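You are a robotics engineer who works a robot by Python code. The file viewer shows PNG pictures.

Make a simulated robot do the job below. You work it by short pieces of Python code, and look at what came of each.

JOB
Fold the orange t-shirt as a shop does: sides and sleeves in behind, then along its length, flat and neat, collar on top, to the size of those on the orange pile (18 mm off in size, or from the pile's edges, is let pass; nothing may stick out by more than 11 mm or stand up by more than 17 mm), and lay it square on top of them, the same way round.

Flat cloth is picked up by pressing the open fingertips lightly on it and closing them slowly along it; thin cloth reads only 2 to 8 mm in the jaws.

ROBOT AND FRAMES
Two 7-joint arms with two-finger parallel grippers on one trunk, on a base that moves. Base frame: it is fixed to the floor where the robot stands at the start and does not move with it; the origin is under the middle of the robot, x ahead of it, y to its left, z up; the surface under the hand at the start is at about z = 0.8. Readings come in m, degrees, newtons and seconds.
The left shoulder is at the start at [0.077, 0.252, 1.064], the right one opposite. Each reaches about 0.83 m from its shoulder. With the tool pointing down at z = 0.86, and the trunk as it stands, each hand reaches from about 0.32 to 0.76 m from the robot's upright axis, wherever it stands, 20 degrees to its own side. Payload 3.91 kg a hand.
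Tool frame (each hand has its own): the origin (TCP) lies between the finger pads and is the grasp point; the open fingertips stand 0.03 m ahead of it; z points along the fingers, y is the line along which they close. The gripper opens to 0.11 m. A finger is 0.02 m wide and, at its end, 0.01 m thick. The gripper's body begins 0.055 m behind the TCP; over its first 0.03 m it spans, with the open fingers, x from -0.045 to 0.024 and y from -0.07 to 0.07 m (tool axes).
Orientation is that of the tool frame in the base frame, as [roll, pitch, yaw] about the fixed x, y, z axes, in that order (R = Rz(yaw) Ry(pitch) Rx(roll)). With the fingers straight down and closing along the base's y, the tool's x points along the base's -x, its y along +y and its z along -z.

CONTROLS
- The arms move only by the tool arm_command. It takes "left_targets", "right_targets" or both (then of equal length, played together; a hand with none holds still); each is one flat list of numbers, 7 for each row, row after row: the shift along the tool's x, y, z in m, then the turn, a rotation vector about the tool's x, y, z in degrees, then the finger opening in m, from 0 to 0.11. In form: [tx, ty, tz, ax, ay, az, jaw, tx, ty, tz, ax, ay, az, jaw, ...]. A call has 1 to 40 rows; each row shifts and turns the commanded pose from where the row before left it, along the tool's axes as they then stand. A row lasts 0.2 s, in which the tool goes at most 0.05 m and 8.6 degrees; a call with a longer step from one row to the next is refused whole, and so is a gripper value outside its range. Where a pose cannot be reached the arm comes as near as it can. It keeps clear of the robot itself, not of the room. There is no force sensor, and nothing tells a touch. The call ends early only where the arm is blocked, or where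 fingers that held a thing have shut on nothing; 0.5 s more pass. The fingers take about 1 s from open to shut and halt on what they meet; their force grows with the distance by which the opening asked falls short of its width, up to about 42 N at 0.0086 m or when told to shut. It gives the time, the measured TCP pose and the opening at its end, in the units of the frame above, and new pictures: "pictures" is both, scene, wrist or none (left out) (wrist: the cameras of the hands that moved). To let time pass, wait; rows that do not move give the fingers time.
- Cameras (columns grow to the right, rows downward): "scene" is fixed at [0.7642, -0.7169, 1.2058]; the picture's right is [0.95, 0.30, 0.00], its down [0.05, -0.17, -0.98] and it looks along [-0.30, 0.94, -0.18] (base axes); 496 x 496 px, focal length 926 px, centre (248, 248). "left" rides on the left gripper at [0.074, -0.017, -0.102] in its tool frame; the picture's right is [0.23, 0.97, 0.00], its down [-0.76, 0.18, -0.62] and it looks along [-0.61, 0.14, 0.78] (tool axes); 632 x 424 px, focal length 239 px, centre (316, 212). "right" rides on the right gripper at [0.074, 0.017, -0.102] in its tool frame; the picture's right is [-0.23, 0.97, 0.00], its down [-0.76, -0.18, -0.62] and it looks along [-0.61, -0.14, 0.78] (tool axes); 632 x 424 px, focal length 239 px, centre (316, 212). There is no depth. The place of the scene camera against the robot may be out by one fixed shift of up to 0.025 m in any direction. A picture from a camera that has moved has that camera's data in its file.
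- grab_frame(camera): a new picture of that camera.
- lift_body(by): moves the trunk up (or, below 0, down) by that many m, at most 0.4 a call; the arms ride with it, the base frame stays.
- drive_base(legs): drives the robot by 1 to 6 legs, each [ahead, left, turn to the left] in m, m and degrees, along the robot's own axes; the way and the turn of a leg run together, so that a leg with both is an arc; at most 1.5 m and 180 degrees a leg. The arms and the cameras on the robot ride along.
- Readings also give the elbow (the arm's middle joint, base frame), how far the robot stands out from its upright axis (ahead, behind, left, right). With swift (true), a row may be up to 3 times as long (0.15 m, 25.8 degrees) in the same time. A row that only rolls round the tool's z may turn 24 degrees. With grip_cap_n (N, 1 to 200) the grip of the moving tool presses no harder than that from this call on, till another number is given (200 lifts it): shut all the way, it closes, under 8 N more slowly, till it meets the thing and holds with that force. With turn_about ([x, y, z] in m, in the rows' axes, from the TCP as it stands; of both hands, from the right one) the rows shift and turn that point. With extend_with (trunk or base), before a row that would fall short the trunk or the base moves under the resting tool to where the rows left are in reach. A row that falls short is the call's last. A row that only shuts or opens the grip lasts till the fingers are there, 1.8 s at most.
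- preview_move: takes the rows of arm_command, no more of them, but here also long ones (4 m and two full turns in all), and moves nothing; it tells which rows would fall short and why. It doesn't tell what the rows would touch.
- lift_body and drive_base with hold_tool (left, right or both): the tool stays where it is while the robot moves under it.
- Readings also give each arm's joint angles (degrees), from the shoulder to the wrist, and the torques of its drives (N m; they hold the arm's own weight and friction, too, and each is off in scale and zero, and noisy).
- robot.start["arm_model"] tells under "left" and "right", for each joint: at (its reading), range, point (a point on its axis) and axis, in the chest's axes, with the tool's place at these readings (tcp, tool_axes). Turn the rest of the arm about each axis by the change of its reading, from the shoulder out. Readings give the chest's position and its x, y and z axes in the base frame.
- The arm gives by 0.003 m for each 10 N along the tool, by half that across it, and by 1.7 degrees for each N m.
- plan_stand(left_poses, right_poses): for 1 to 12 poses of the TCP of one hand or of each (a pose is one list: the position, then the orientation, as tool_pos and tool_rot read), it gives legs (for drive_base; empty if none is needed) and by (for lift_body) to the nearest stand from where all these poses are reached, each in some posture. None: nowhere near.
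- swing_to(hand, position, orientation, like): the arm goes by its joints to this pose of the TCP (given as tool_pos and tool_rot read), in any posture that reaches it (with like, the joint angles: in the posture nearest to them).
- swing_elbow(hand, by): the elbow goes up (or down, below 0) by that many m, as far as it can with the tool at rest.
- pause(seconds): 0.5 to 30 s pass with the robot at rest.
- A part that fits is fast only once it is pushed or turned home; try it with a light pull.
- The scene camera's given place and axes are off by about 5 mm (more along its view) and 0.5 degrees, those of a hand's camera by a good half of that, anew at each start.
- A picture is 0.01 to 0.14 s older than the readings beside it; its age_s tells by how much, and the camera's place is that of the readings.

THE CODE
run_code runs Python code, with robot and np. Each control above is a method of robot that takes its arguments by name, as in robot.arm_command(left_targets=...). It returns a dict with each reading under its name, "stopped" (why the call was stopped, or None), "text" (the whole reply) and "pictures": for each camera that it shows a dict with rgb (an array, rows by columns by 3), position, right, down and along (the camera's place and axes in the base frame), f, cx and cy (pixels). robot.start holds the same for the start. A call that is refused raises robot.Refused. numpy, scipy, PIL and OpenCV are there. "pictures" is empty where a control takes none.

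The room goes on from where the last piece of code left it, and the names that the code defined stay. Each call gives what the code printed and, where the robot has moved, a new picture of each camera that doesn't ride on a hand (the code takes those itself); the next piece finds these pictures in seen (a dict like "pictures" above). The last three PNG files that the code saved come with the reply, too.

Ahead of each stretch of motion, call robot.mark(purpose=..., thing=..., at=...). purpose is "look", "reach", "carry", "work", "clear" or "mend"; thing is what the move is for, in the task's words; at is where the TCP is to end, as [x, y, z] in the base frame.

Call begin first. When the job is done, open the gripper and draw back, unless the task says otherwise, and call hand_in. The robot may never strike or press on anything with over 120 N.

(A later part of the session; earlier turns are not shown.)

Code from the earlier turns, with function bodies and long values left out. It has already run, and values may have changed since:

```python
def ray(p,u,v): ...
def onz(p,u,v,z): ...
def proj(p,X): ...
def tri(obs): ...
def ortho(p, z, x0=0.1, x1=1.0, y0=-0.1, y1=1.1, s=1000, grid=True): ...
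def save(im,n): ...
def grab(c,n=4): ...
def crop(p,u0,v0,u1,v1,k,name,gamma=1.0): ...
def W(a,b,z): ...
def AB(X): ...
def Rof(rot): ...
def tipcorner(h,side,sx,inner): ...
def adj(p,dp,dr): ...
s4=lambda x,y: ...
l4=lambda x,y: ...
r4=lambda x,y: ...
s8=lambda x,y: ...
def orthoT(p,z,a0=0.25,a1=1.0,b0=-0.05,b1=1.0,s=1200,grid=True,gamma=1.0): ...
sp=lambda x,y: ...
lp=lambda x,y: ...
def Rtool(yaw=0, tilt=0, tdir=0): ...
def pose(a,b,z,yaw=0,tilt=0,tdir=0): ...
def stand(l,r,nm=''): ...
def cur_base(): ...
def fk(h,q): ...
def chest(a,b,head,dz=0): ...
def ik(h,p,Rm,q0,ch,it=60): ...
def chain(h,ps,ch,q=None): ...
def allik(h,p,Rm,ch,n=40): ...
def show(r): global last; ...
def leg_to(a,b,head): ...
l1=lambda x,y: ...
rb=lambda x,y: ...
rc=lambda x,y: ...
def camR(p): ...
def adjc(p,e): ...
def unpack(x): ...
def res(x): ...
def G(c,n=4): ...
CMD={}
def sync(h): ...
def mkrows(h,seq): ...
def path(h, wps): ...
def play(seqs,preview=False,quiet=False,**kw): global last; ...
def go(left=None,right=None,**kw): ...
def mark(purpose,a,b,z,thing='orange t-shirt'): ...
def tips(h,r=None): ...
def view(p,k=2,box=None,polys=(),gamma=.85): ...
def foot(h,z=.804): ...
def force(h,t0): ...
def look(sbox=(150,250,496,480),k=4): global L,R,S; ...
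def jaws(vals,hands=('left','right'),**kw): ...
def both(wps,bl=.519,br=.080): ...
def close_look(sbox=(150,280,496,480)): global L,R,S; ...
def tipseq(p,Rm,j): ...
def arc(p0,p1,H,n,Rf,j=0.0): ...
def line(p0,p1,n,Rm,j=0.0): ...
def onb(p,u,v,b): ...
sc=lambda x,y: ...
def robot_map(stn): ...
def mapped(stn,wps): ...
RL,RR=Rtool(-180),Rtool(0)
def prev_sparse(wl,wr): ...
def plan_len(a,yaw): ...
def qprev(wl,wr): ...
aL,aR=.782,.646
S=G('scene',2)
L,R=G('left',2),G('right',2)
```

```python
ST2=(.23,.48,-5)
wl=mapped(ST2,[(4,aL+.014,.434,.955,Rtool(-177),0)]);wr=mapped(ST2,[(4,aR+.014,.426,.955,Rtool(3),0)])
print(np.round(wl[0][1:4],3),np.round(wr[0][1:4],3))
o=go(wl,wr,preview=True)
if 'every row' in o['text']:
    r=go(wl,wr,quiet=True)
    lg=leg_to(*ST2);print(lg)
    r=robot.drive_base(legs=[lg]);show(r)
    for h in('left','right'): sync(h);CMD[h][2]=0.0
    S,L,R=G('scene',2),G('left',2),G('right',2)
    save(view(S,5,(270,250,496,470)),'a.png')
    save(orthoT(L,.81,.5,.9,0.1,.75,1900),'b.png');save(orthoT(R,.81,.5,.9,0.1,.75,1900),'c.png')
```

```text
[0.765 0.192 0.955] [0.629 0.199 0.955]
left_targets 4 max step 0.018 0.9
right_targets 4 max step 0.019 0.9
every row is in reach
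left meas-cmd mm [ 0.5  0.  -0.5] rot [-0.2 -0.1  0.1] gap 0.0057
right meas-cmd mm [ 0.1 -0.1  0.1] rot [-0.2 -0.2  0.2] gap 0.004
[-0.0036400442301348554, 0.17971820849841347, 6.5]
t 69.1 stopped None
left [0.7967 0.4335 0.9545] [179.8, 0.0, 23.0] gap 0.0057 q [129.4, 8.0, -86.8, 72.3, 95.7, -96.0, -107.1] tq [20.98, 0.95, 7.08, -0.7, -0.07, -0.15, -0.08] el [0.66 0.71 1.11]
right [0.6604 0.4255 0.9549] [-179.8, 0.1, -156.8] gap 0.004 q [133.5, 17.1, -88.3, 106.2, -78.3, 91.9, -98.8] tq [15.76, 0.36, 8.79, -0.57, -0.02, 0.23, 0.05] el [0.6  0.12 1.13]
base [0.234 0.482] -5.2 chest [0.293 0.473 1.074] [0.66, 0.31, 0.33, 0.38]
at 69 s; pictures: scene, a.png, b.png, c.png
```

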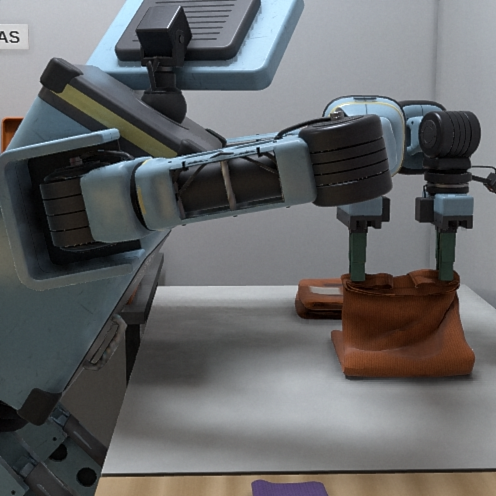

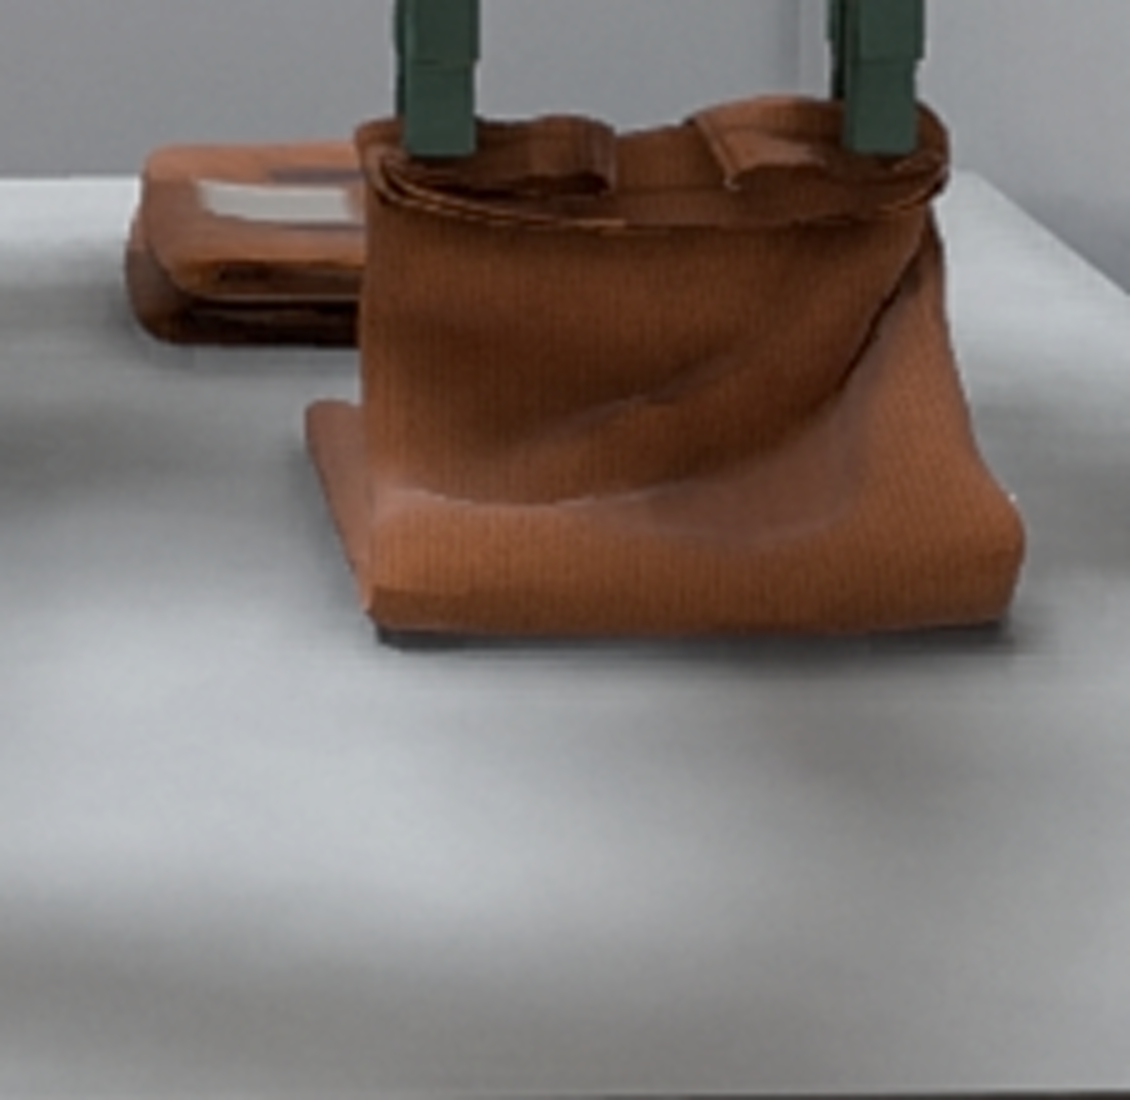

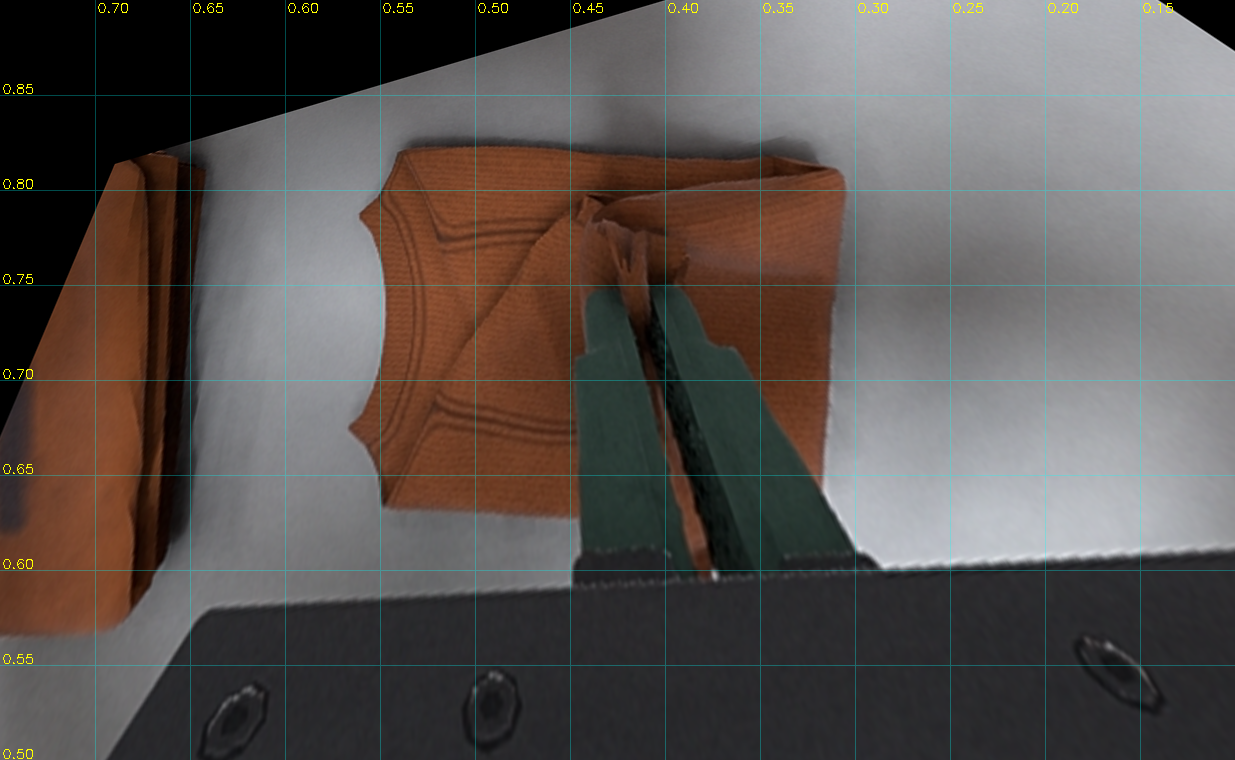

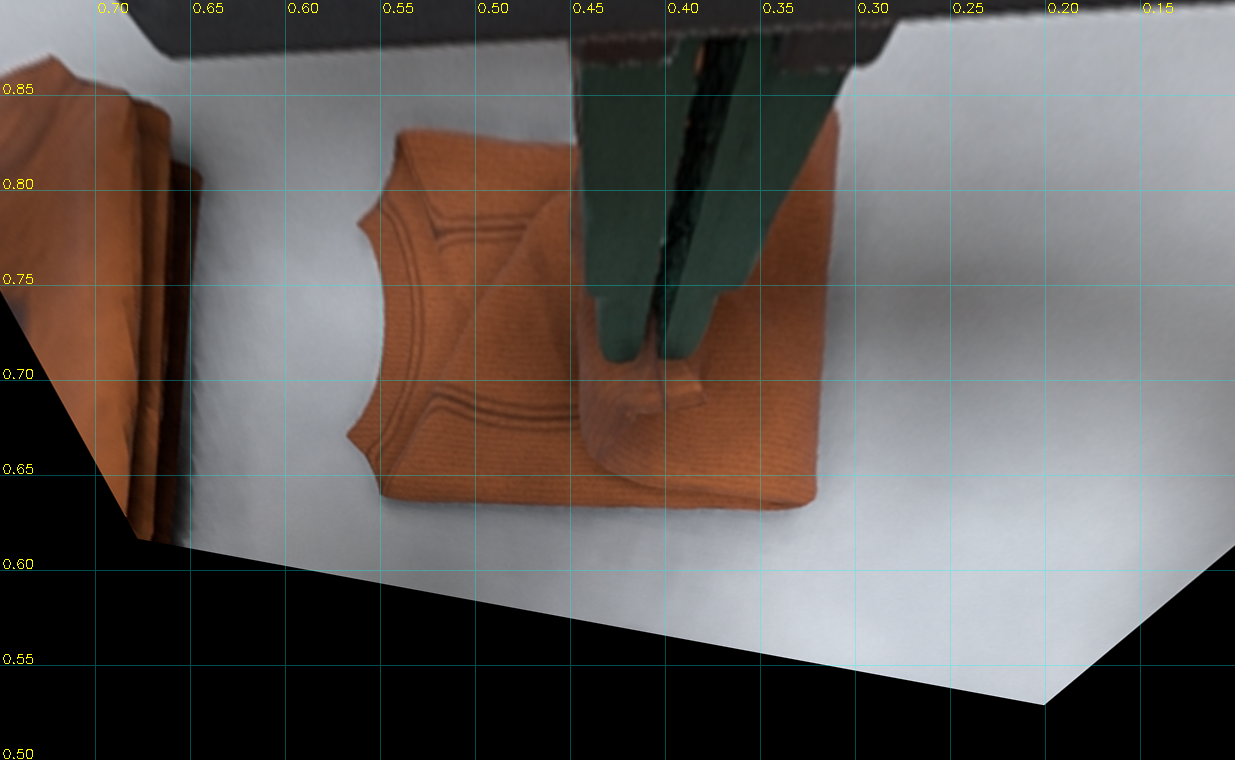

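```python
def lay(a0,b0,a1,b1,yaw0,yaw1,n=9):
    seq=[]
    for i in range(1,n+1):
        f=i/n;s=np.sin(f*np.pi/2);g=f*f*(3-2*f)
        p=W(a0+(a1-a0)*s,b0+(b1-b0)*(0.5*s+0.5*f),.925+(.830-.925)*g)
        seq.append(tipseq(p,Rtool(yaw0+(yaw1-yaw0)*f,25*f,-90),0.0))
    return seq
sq={'left':lay(.7967,.4335,.798,.505,-177,-183),'right':lay(.6604,.4255,.661,.513,3,-3)}
o=play(sq,preview=True)
if 'every row' in o['text']:
    r=play(sq)
    S,L,R=G('scene',2),G('left',2),G('right',2)
    save(view(S,6,(290,270,496,420)),'a.png')
    save(view(L,2),'b.png');save(view(R,2),'c.png')
```

```text
left_targets 9 max step 0.019 2.9
right_targets 9 max step 0.02 2.9
every row is in reach
t 71.9 stopped None
left [0.7979 0.5183 0.857 ] [154.9, -1.4, 17.1] gap 0.0055 q [111.6, 34.2, -80.9, 93.5, 93.0, -71.1, -121.4] tq [19.3, 0.56, 7.93, 1.07, 0.13, 0.24, -0.06] el [0.63 0.86 1.01]
right [0.6611 0.5263 0.858 ] [-154.9, 1.4, -162.7] gap 0.0037 q [125.1, -14.6, -99.1, 77.5, -86.8, 106.1, -90.7] tq [16.03, 0.3, 7.99, -0.22, -0.08, 0.66, 0.09] el [0.61 0.31 1.08]
base [0.234 0.483] -5.2 chest [0.294 0.474 1.074] [0.66, 0.31, 0.48, 0.32]
left meas-cmd mm [-0.1  0.6 -0.2] rot [-0.1 -0.2 -0.2] gap 0.0055
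right meas-cmd mm [0.1 0.7 0.8] rot [-0.1 -0.2  0. ] gap 0.0037
at 72 s; pictures: scene, a.png, b.png, c.png
```

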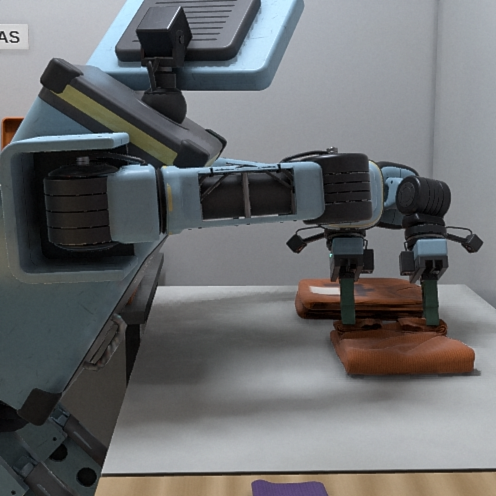

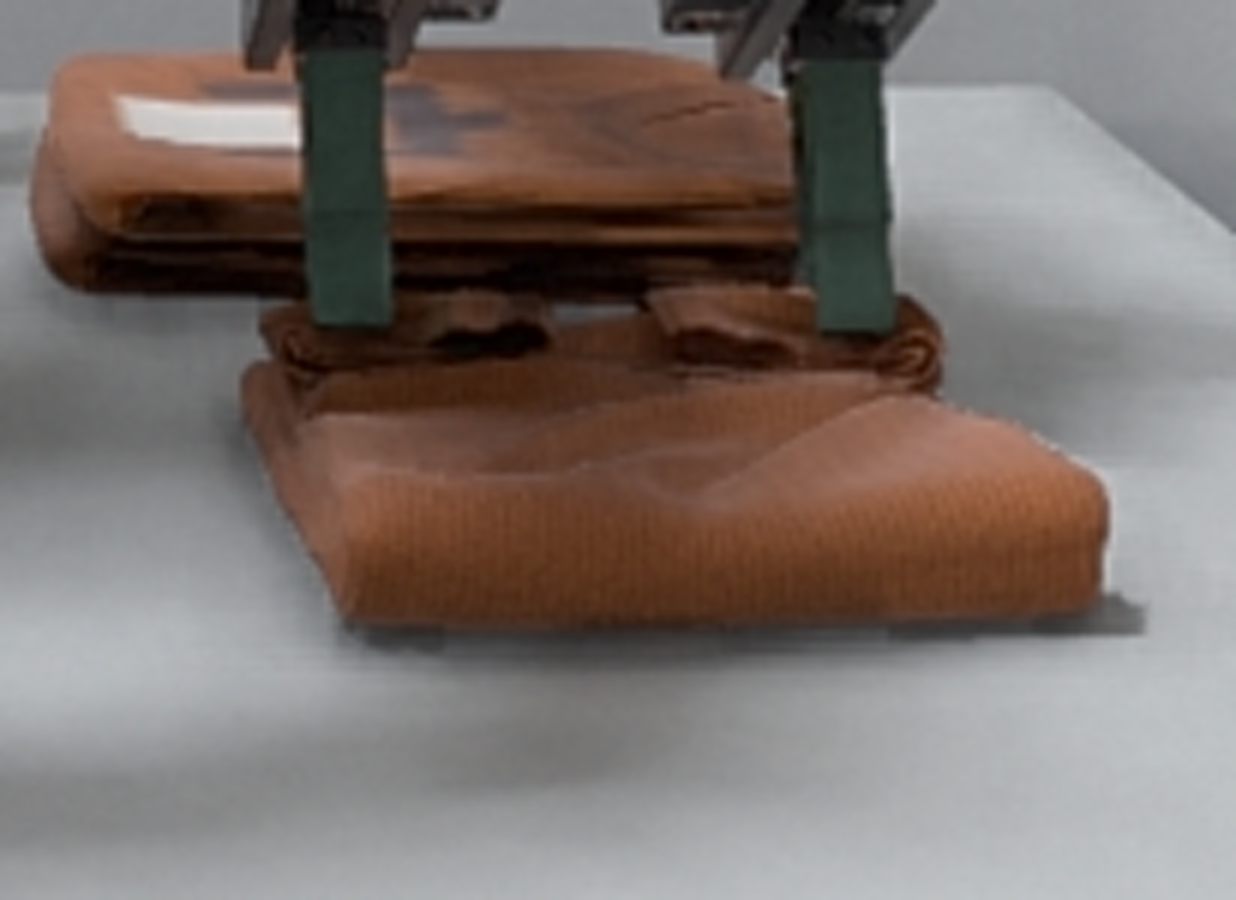

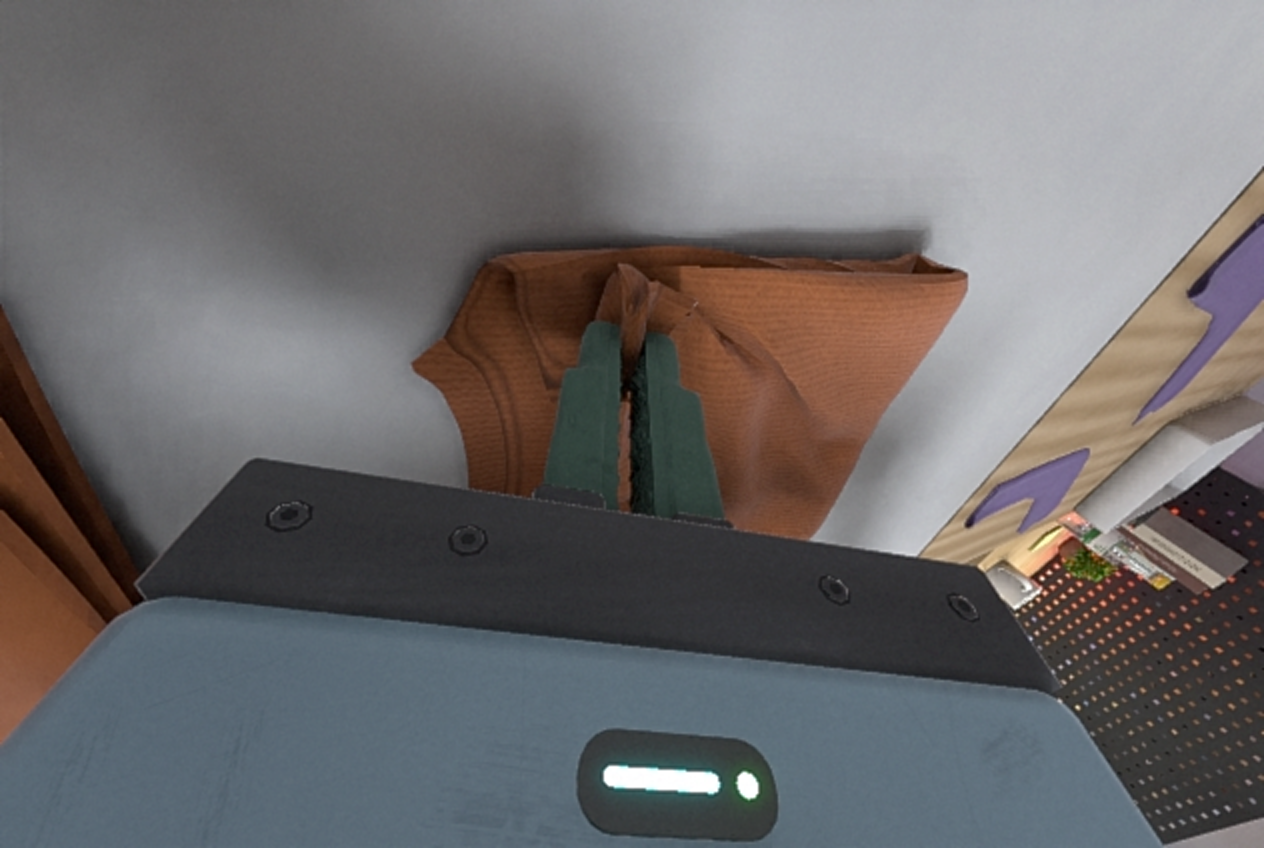

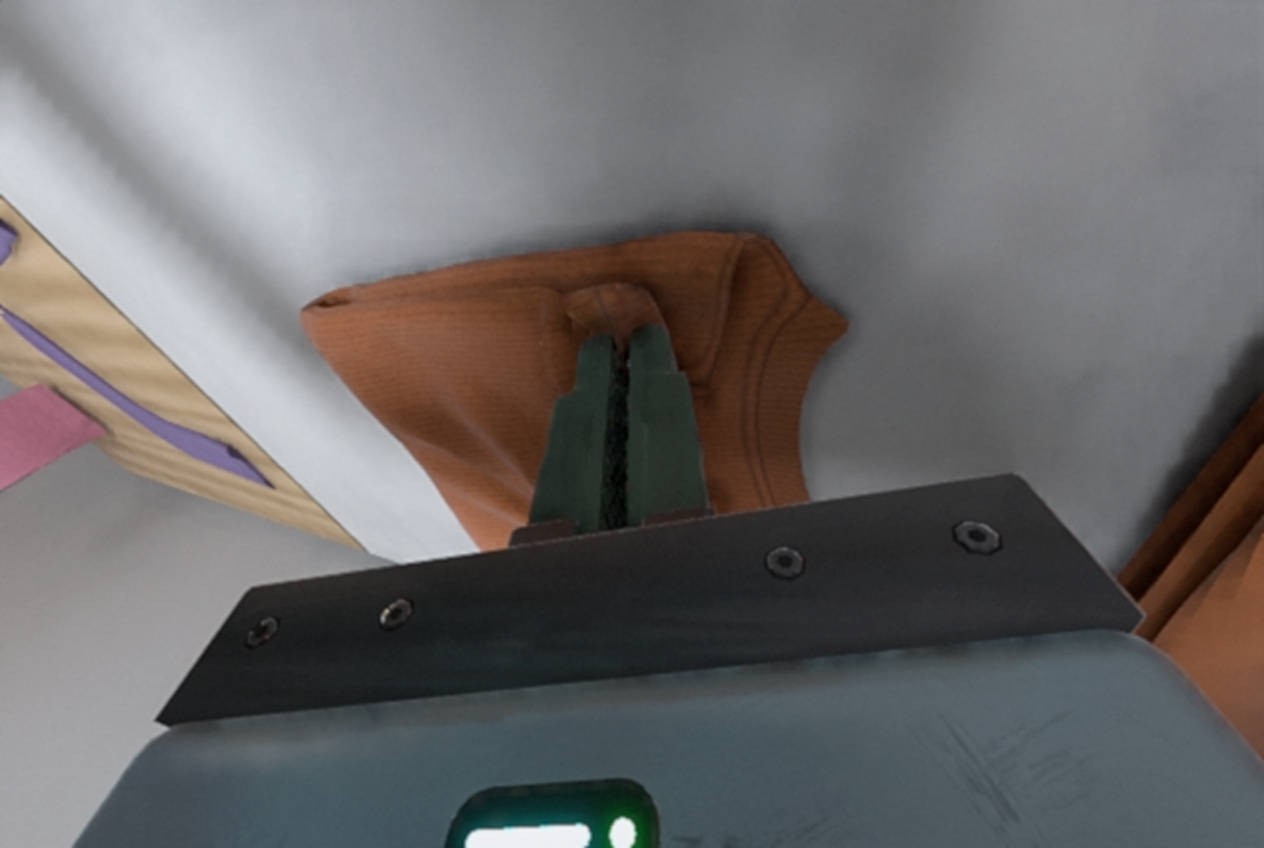

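```python
save(orthoT(L,.82,.58,.88,0.25,.62,3200),'b.png');save(orthoT(R,.82,.58,.88,0.25,.62,3200),'c.png')
```

```text
at 72 s; pictures: b.png, c.png
```

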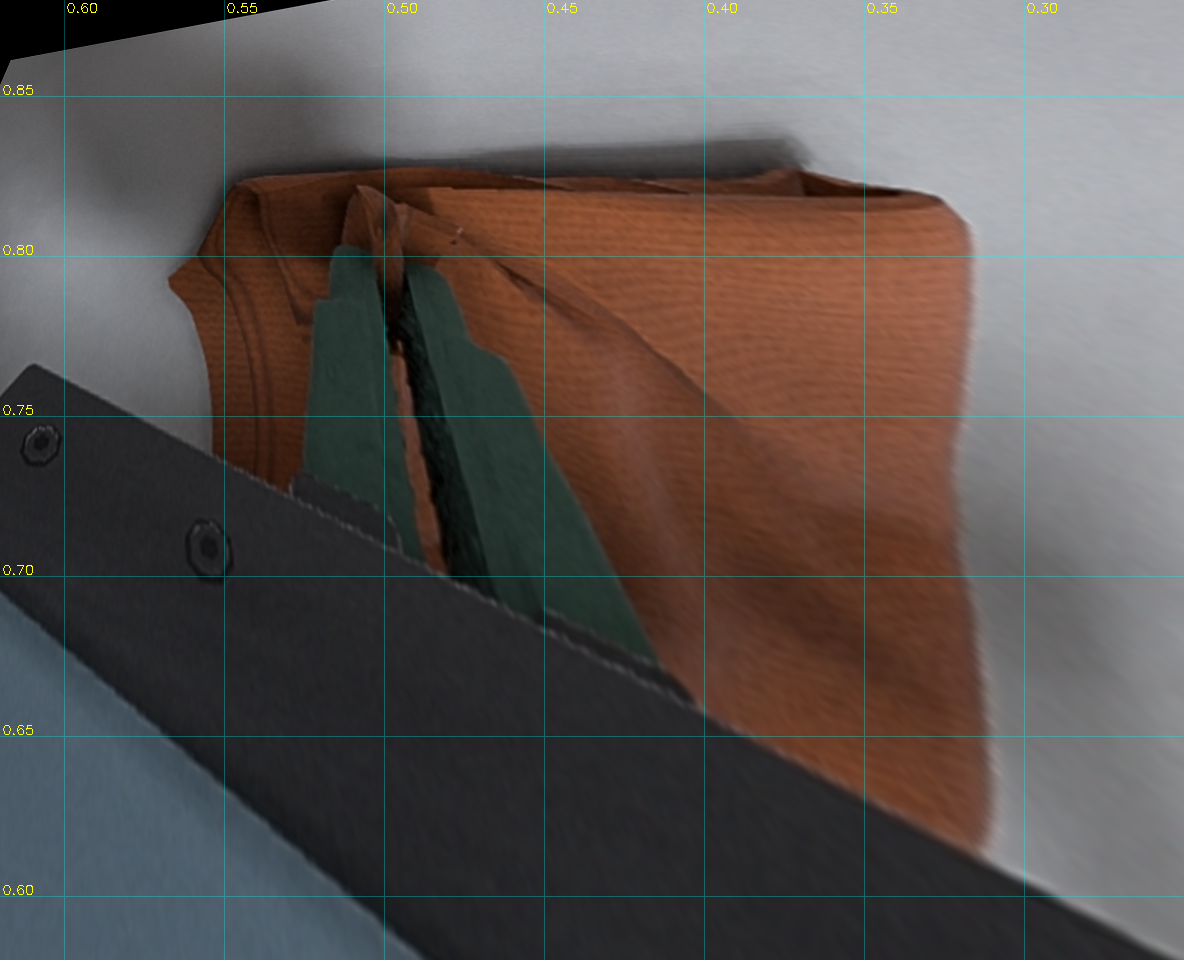

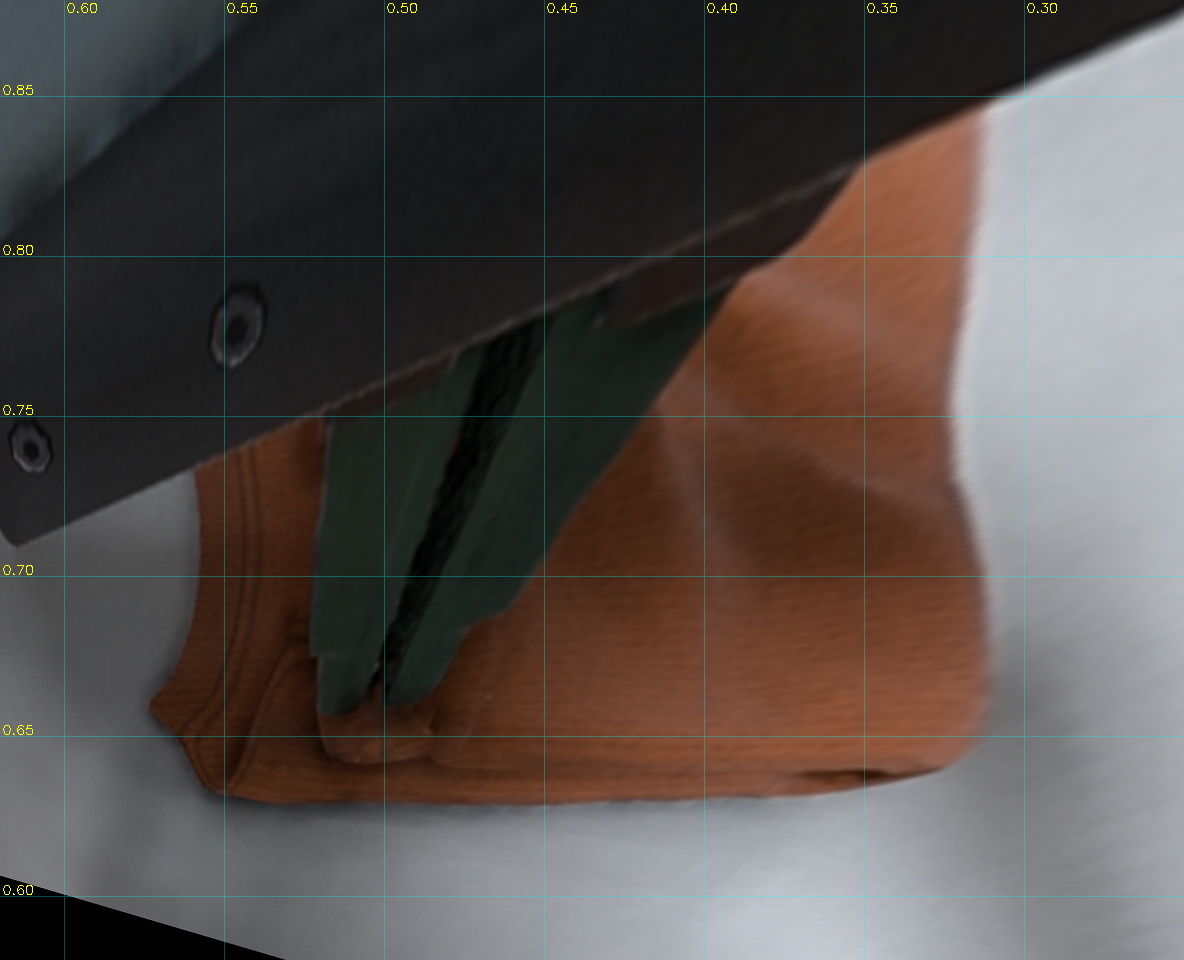

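```python
RLt,RRt=Rtool(-183,25,-90),Rtool(-3,25,-90)
sq={'left':line((.798,.505,.830),(.803,.508,.831),3,RLt),'right':line((.661,.513,.830),(.654,.519,.831),3,RRt)}
r=play(sq,quiet=True)
mark('clear',.655,.54,.88)
r=jaws([.026],quiet=True)
S,L,R=G('scene',2),G('left',2),G('right',2)
save(view(S,6,(290,270,496,420)),'a.png');save(view(L,3,(130,60,530,280)),'b.png');save(view(R,3,(130,60,530,280)),'c.png')
```

```text
left meas-cmd mm [-0.7  1.  -0.6] rot [-0.  -0.  -0.2] gap 0.0055
right meas-cmd mm [ 0.6  0.1 -0.2] rot [ 0.  -0.2  0. ] gap 0.0037
left meas-cmd mm [ 0.3  1.  -0.3] rot [-0.  -0.  -0.2] gap 0.0255
right meas-cmd mm [-0.3  0.6 -0.4] rot [-0.   0.1  0. ] gap 0.0257
at 74 s; pictures: scene, a.png, b.png, c.png
```

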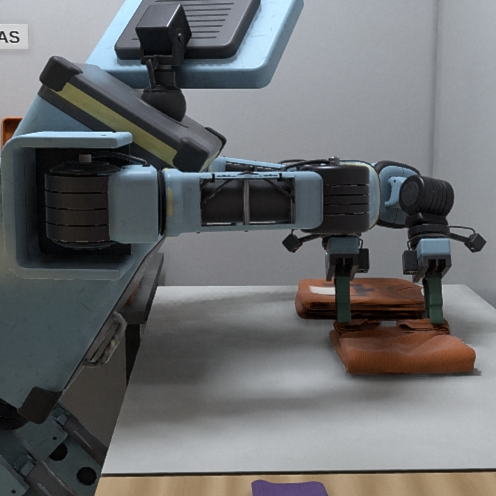

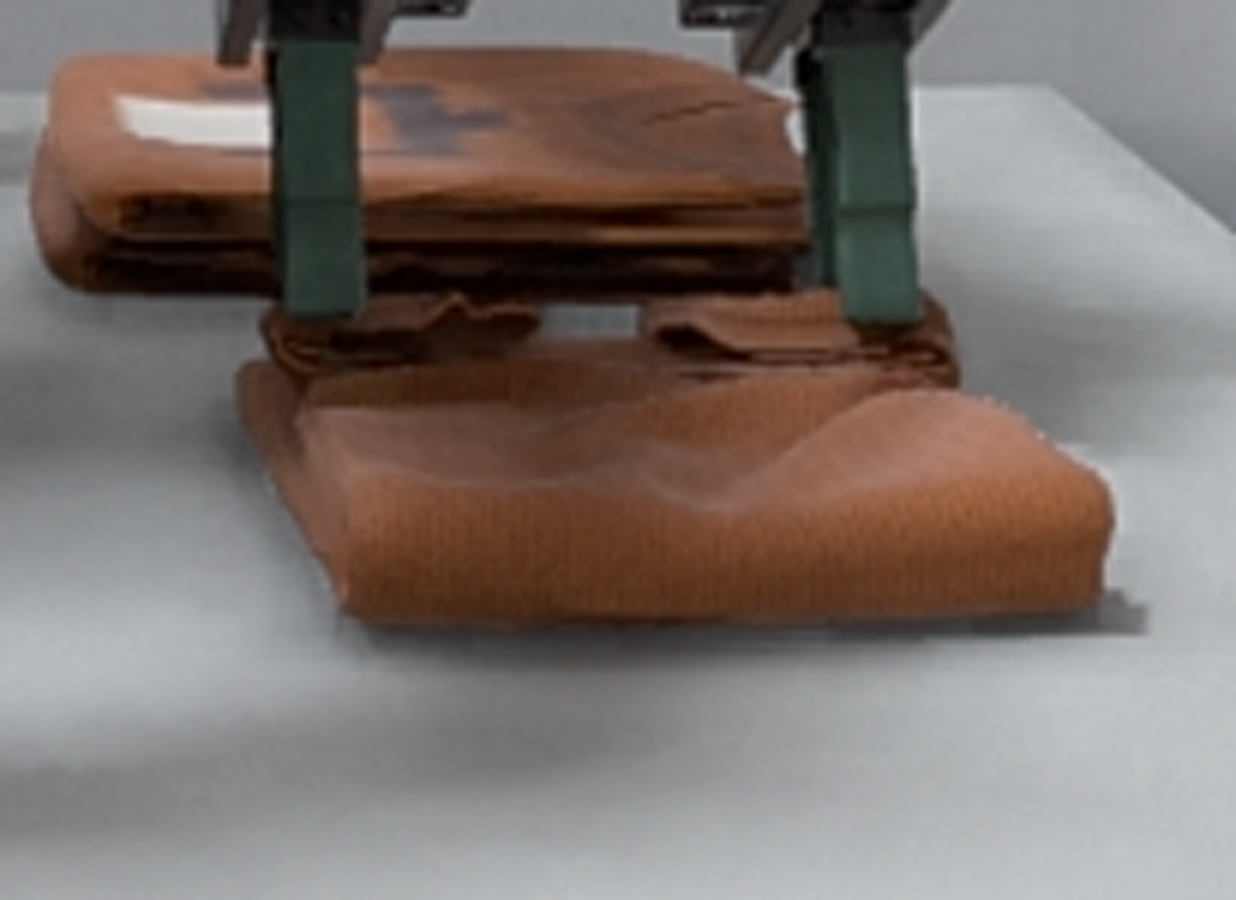

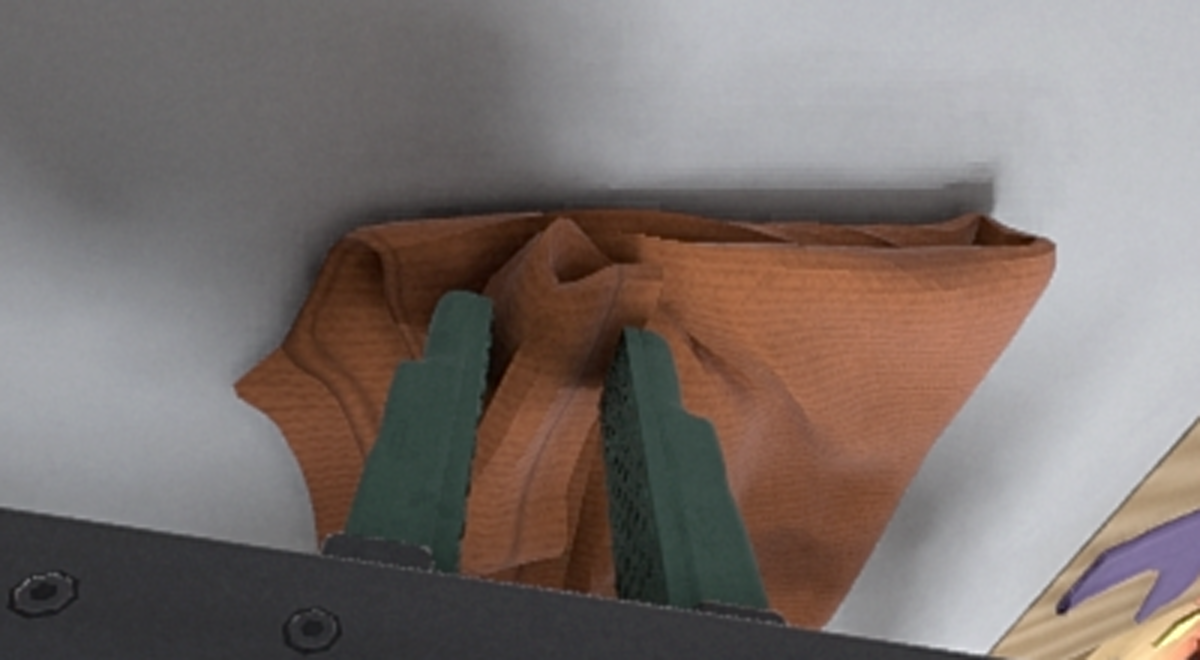

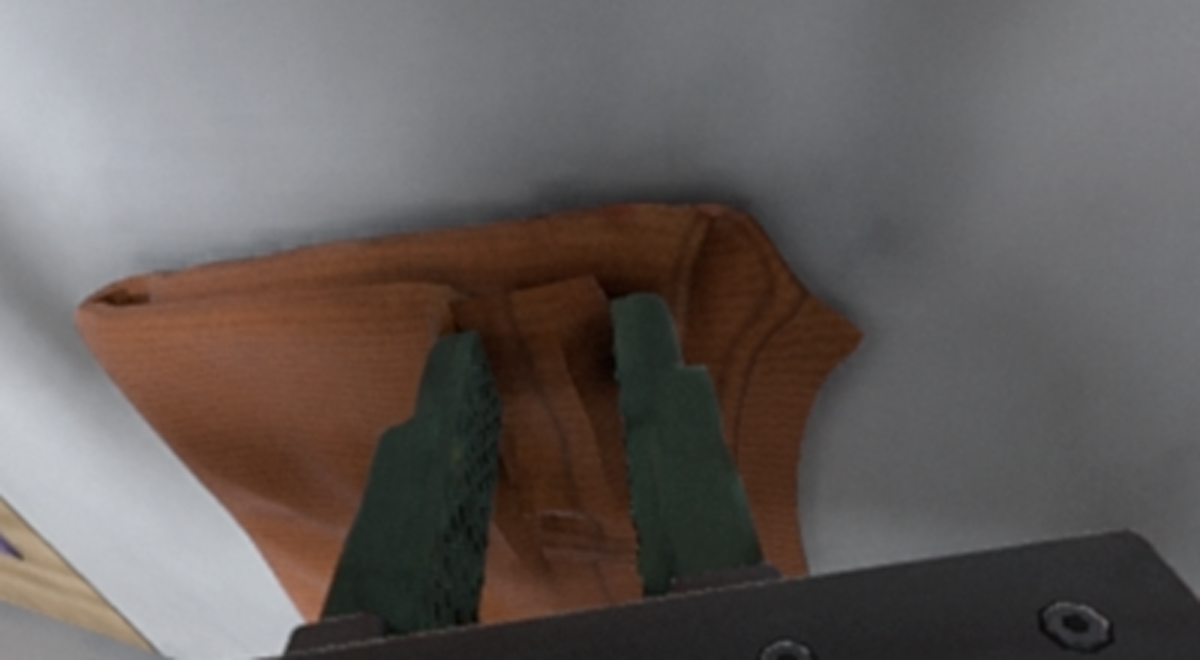

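```python
def comb(a,b0,yaw):
    seq=[]
    for db,z,tl in[(.001,.830,17),(.005,.829,9),(.014,.828,2),(.026,.828,0),(.038,.828,0),(.05,.828,0),(.062,.830,0),(.07,.84,0),(.068,.865,0),(.05,.895,0)]:
        seq.append(tipseq(W(a+db*.04,b0+db,z),Rtool(yaw,tl,-90),.0257))
    return seq
sq={'left':comb(.803,.508,-183),'right':comb(.654,.519,-3)}
o=play(sq,preview=True)
if 'every row' in o['text']:
    r=play(sq)
    S,L,R=G('scene',2),G('left',2),G('right',2)
    save(view(S,6,(290,270,496,420)),'a.png');save(view(L,2),'b.png');save(view(R,2),'c.png')
```

```text
left_targets 10 max step 0.035 8.0
right_targets 10 max step 0.035 8.0
every row is in reach
t 76.0 stopped None
left [0.8047 0.5596 0.925 ] [179.7, 0.0, 16.8] gap 0.0255 q [126.2, 28.0, -87.2, 88.0, 93.6, -94.6, -117.8] tq [19.21, 0.58, 7.92, -0.37, -0.01, -0.03, -0.08] el [0.65 0.83 1.09]
right [0.6563 0.5695 0.9256] [180.0, 0.2, -163.1] gap 0.0257 q [126.0, -7.3, -85.0, 86.1, -86.7, 94.8, -88.2] tq [16.49, -0.24, 8.89, -0.17, 0.0, 0.41, 0.04] el [0.62 0.26 1.09]
base [0.234 0.482] -5.2 chest [0.294 0.474 1.074] [0.66, 0.31, 0.45, 0.31]
left meas-cmd mm [-0.3  1.6  0. ] rot [-0.3 -0.1 -0.2] gap 0.0255
right meas-cmd mm [0.3 0.5 0.6] rot [ 0.1 -0.2 -0.1] gap 0.0257
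at 76 s; pictures: scene, a.png, b.png, c.png
```

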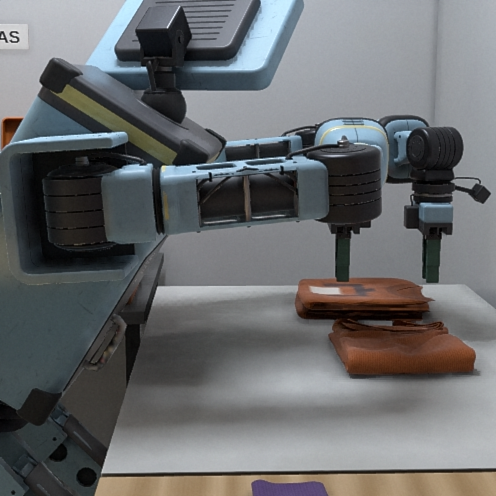

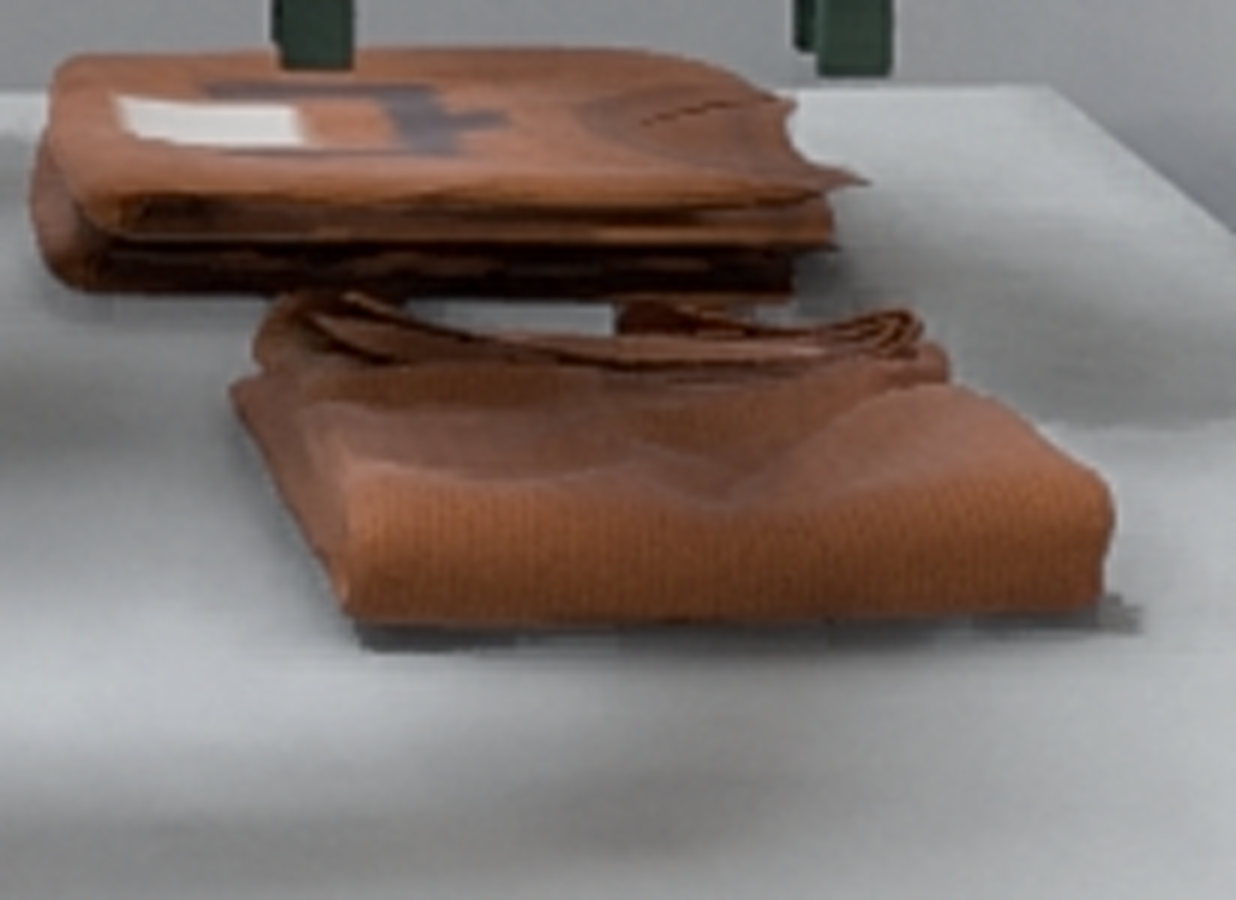

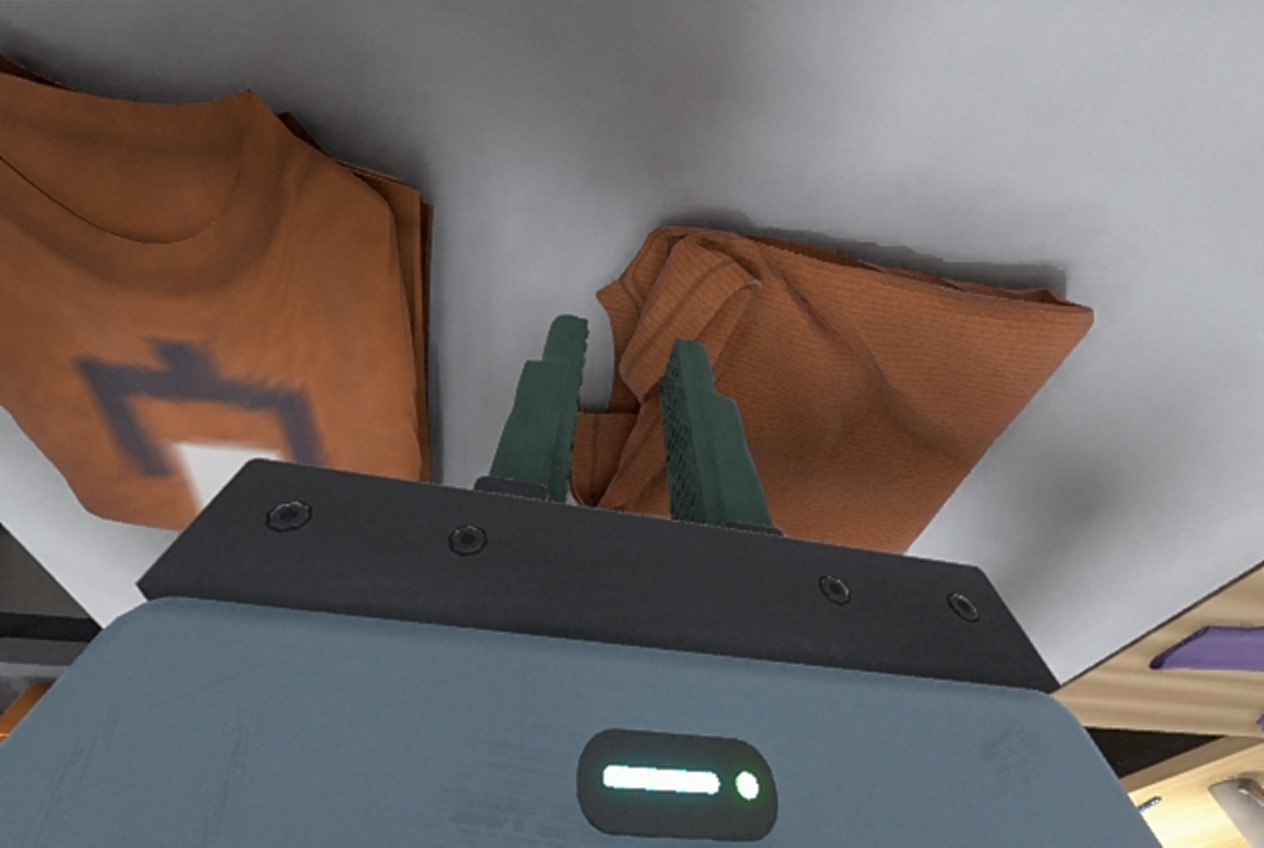

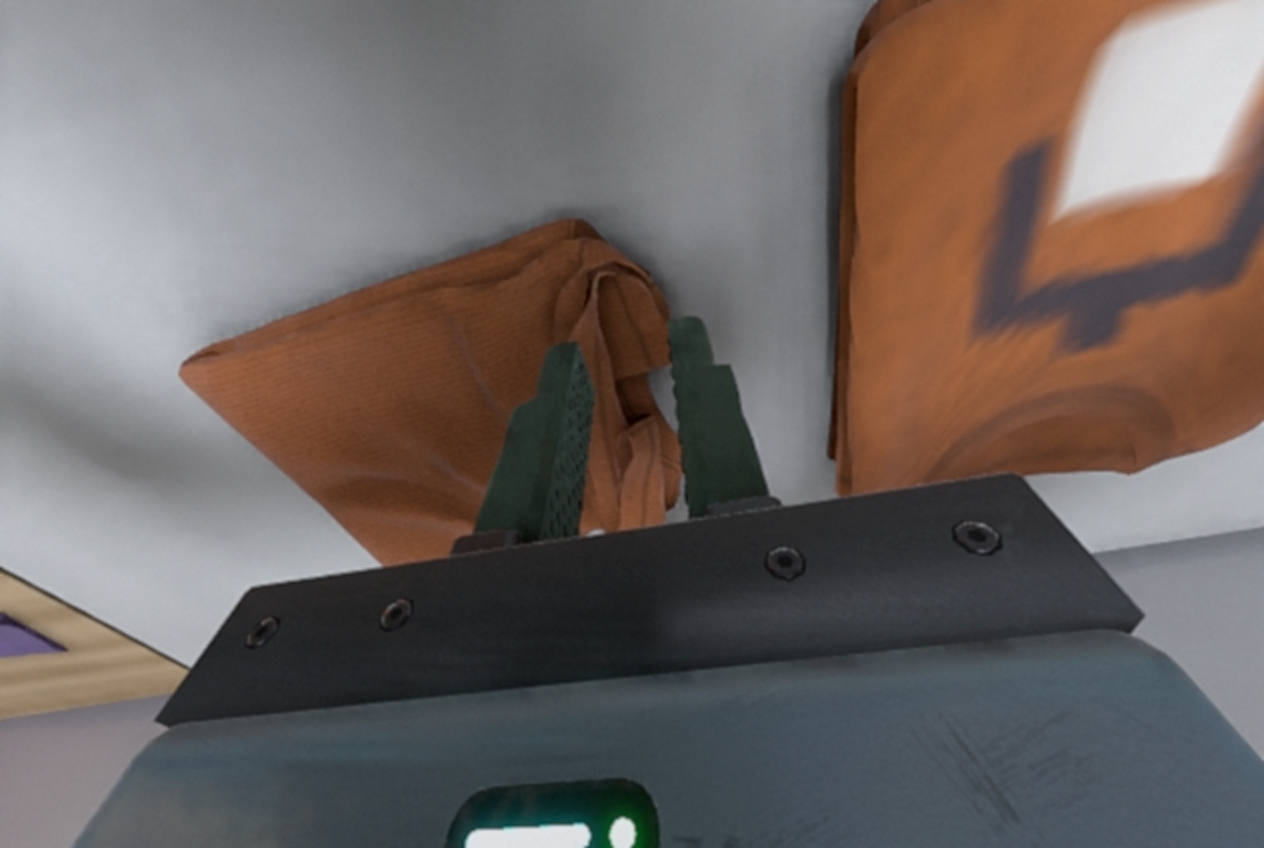

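```python
L,R=G('left',6),G('right',6);L2,R2=L,R
save(view(L,8,(270,100,420,270),gamma=.6),'a.png');save(view(R,8,(240,95,370,275),gamma=.6),'b.png')
save(np.hstack([orthoT(L,.828,.56,.89,0.46,.88,1700,gamma=.7),orthoT(R,.828,.56,.89,0.46,.88,1700,gamma=.7)]),'c.png')
```

```text
at 76 s; pictures: a.png, b.png, c.png
```

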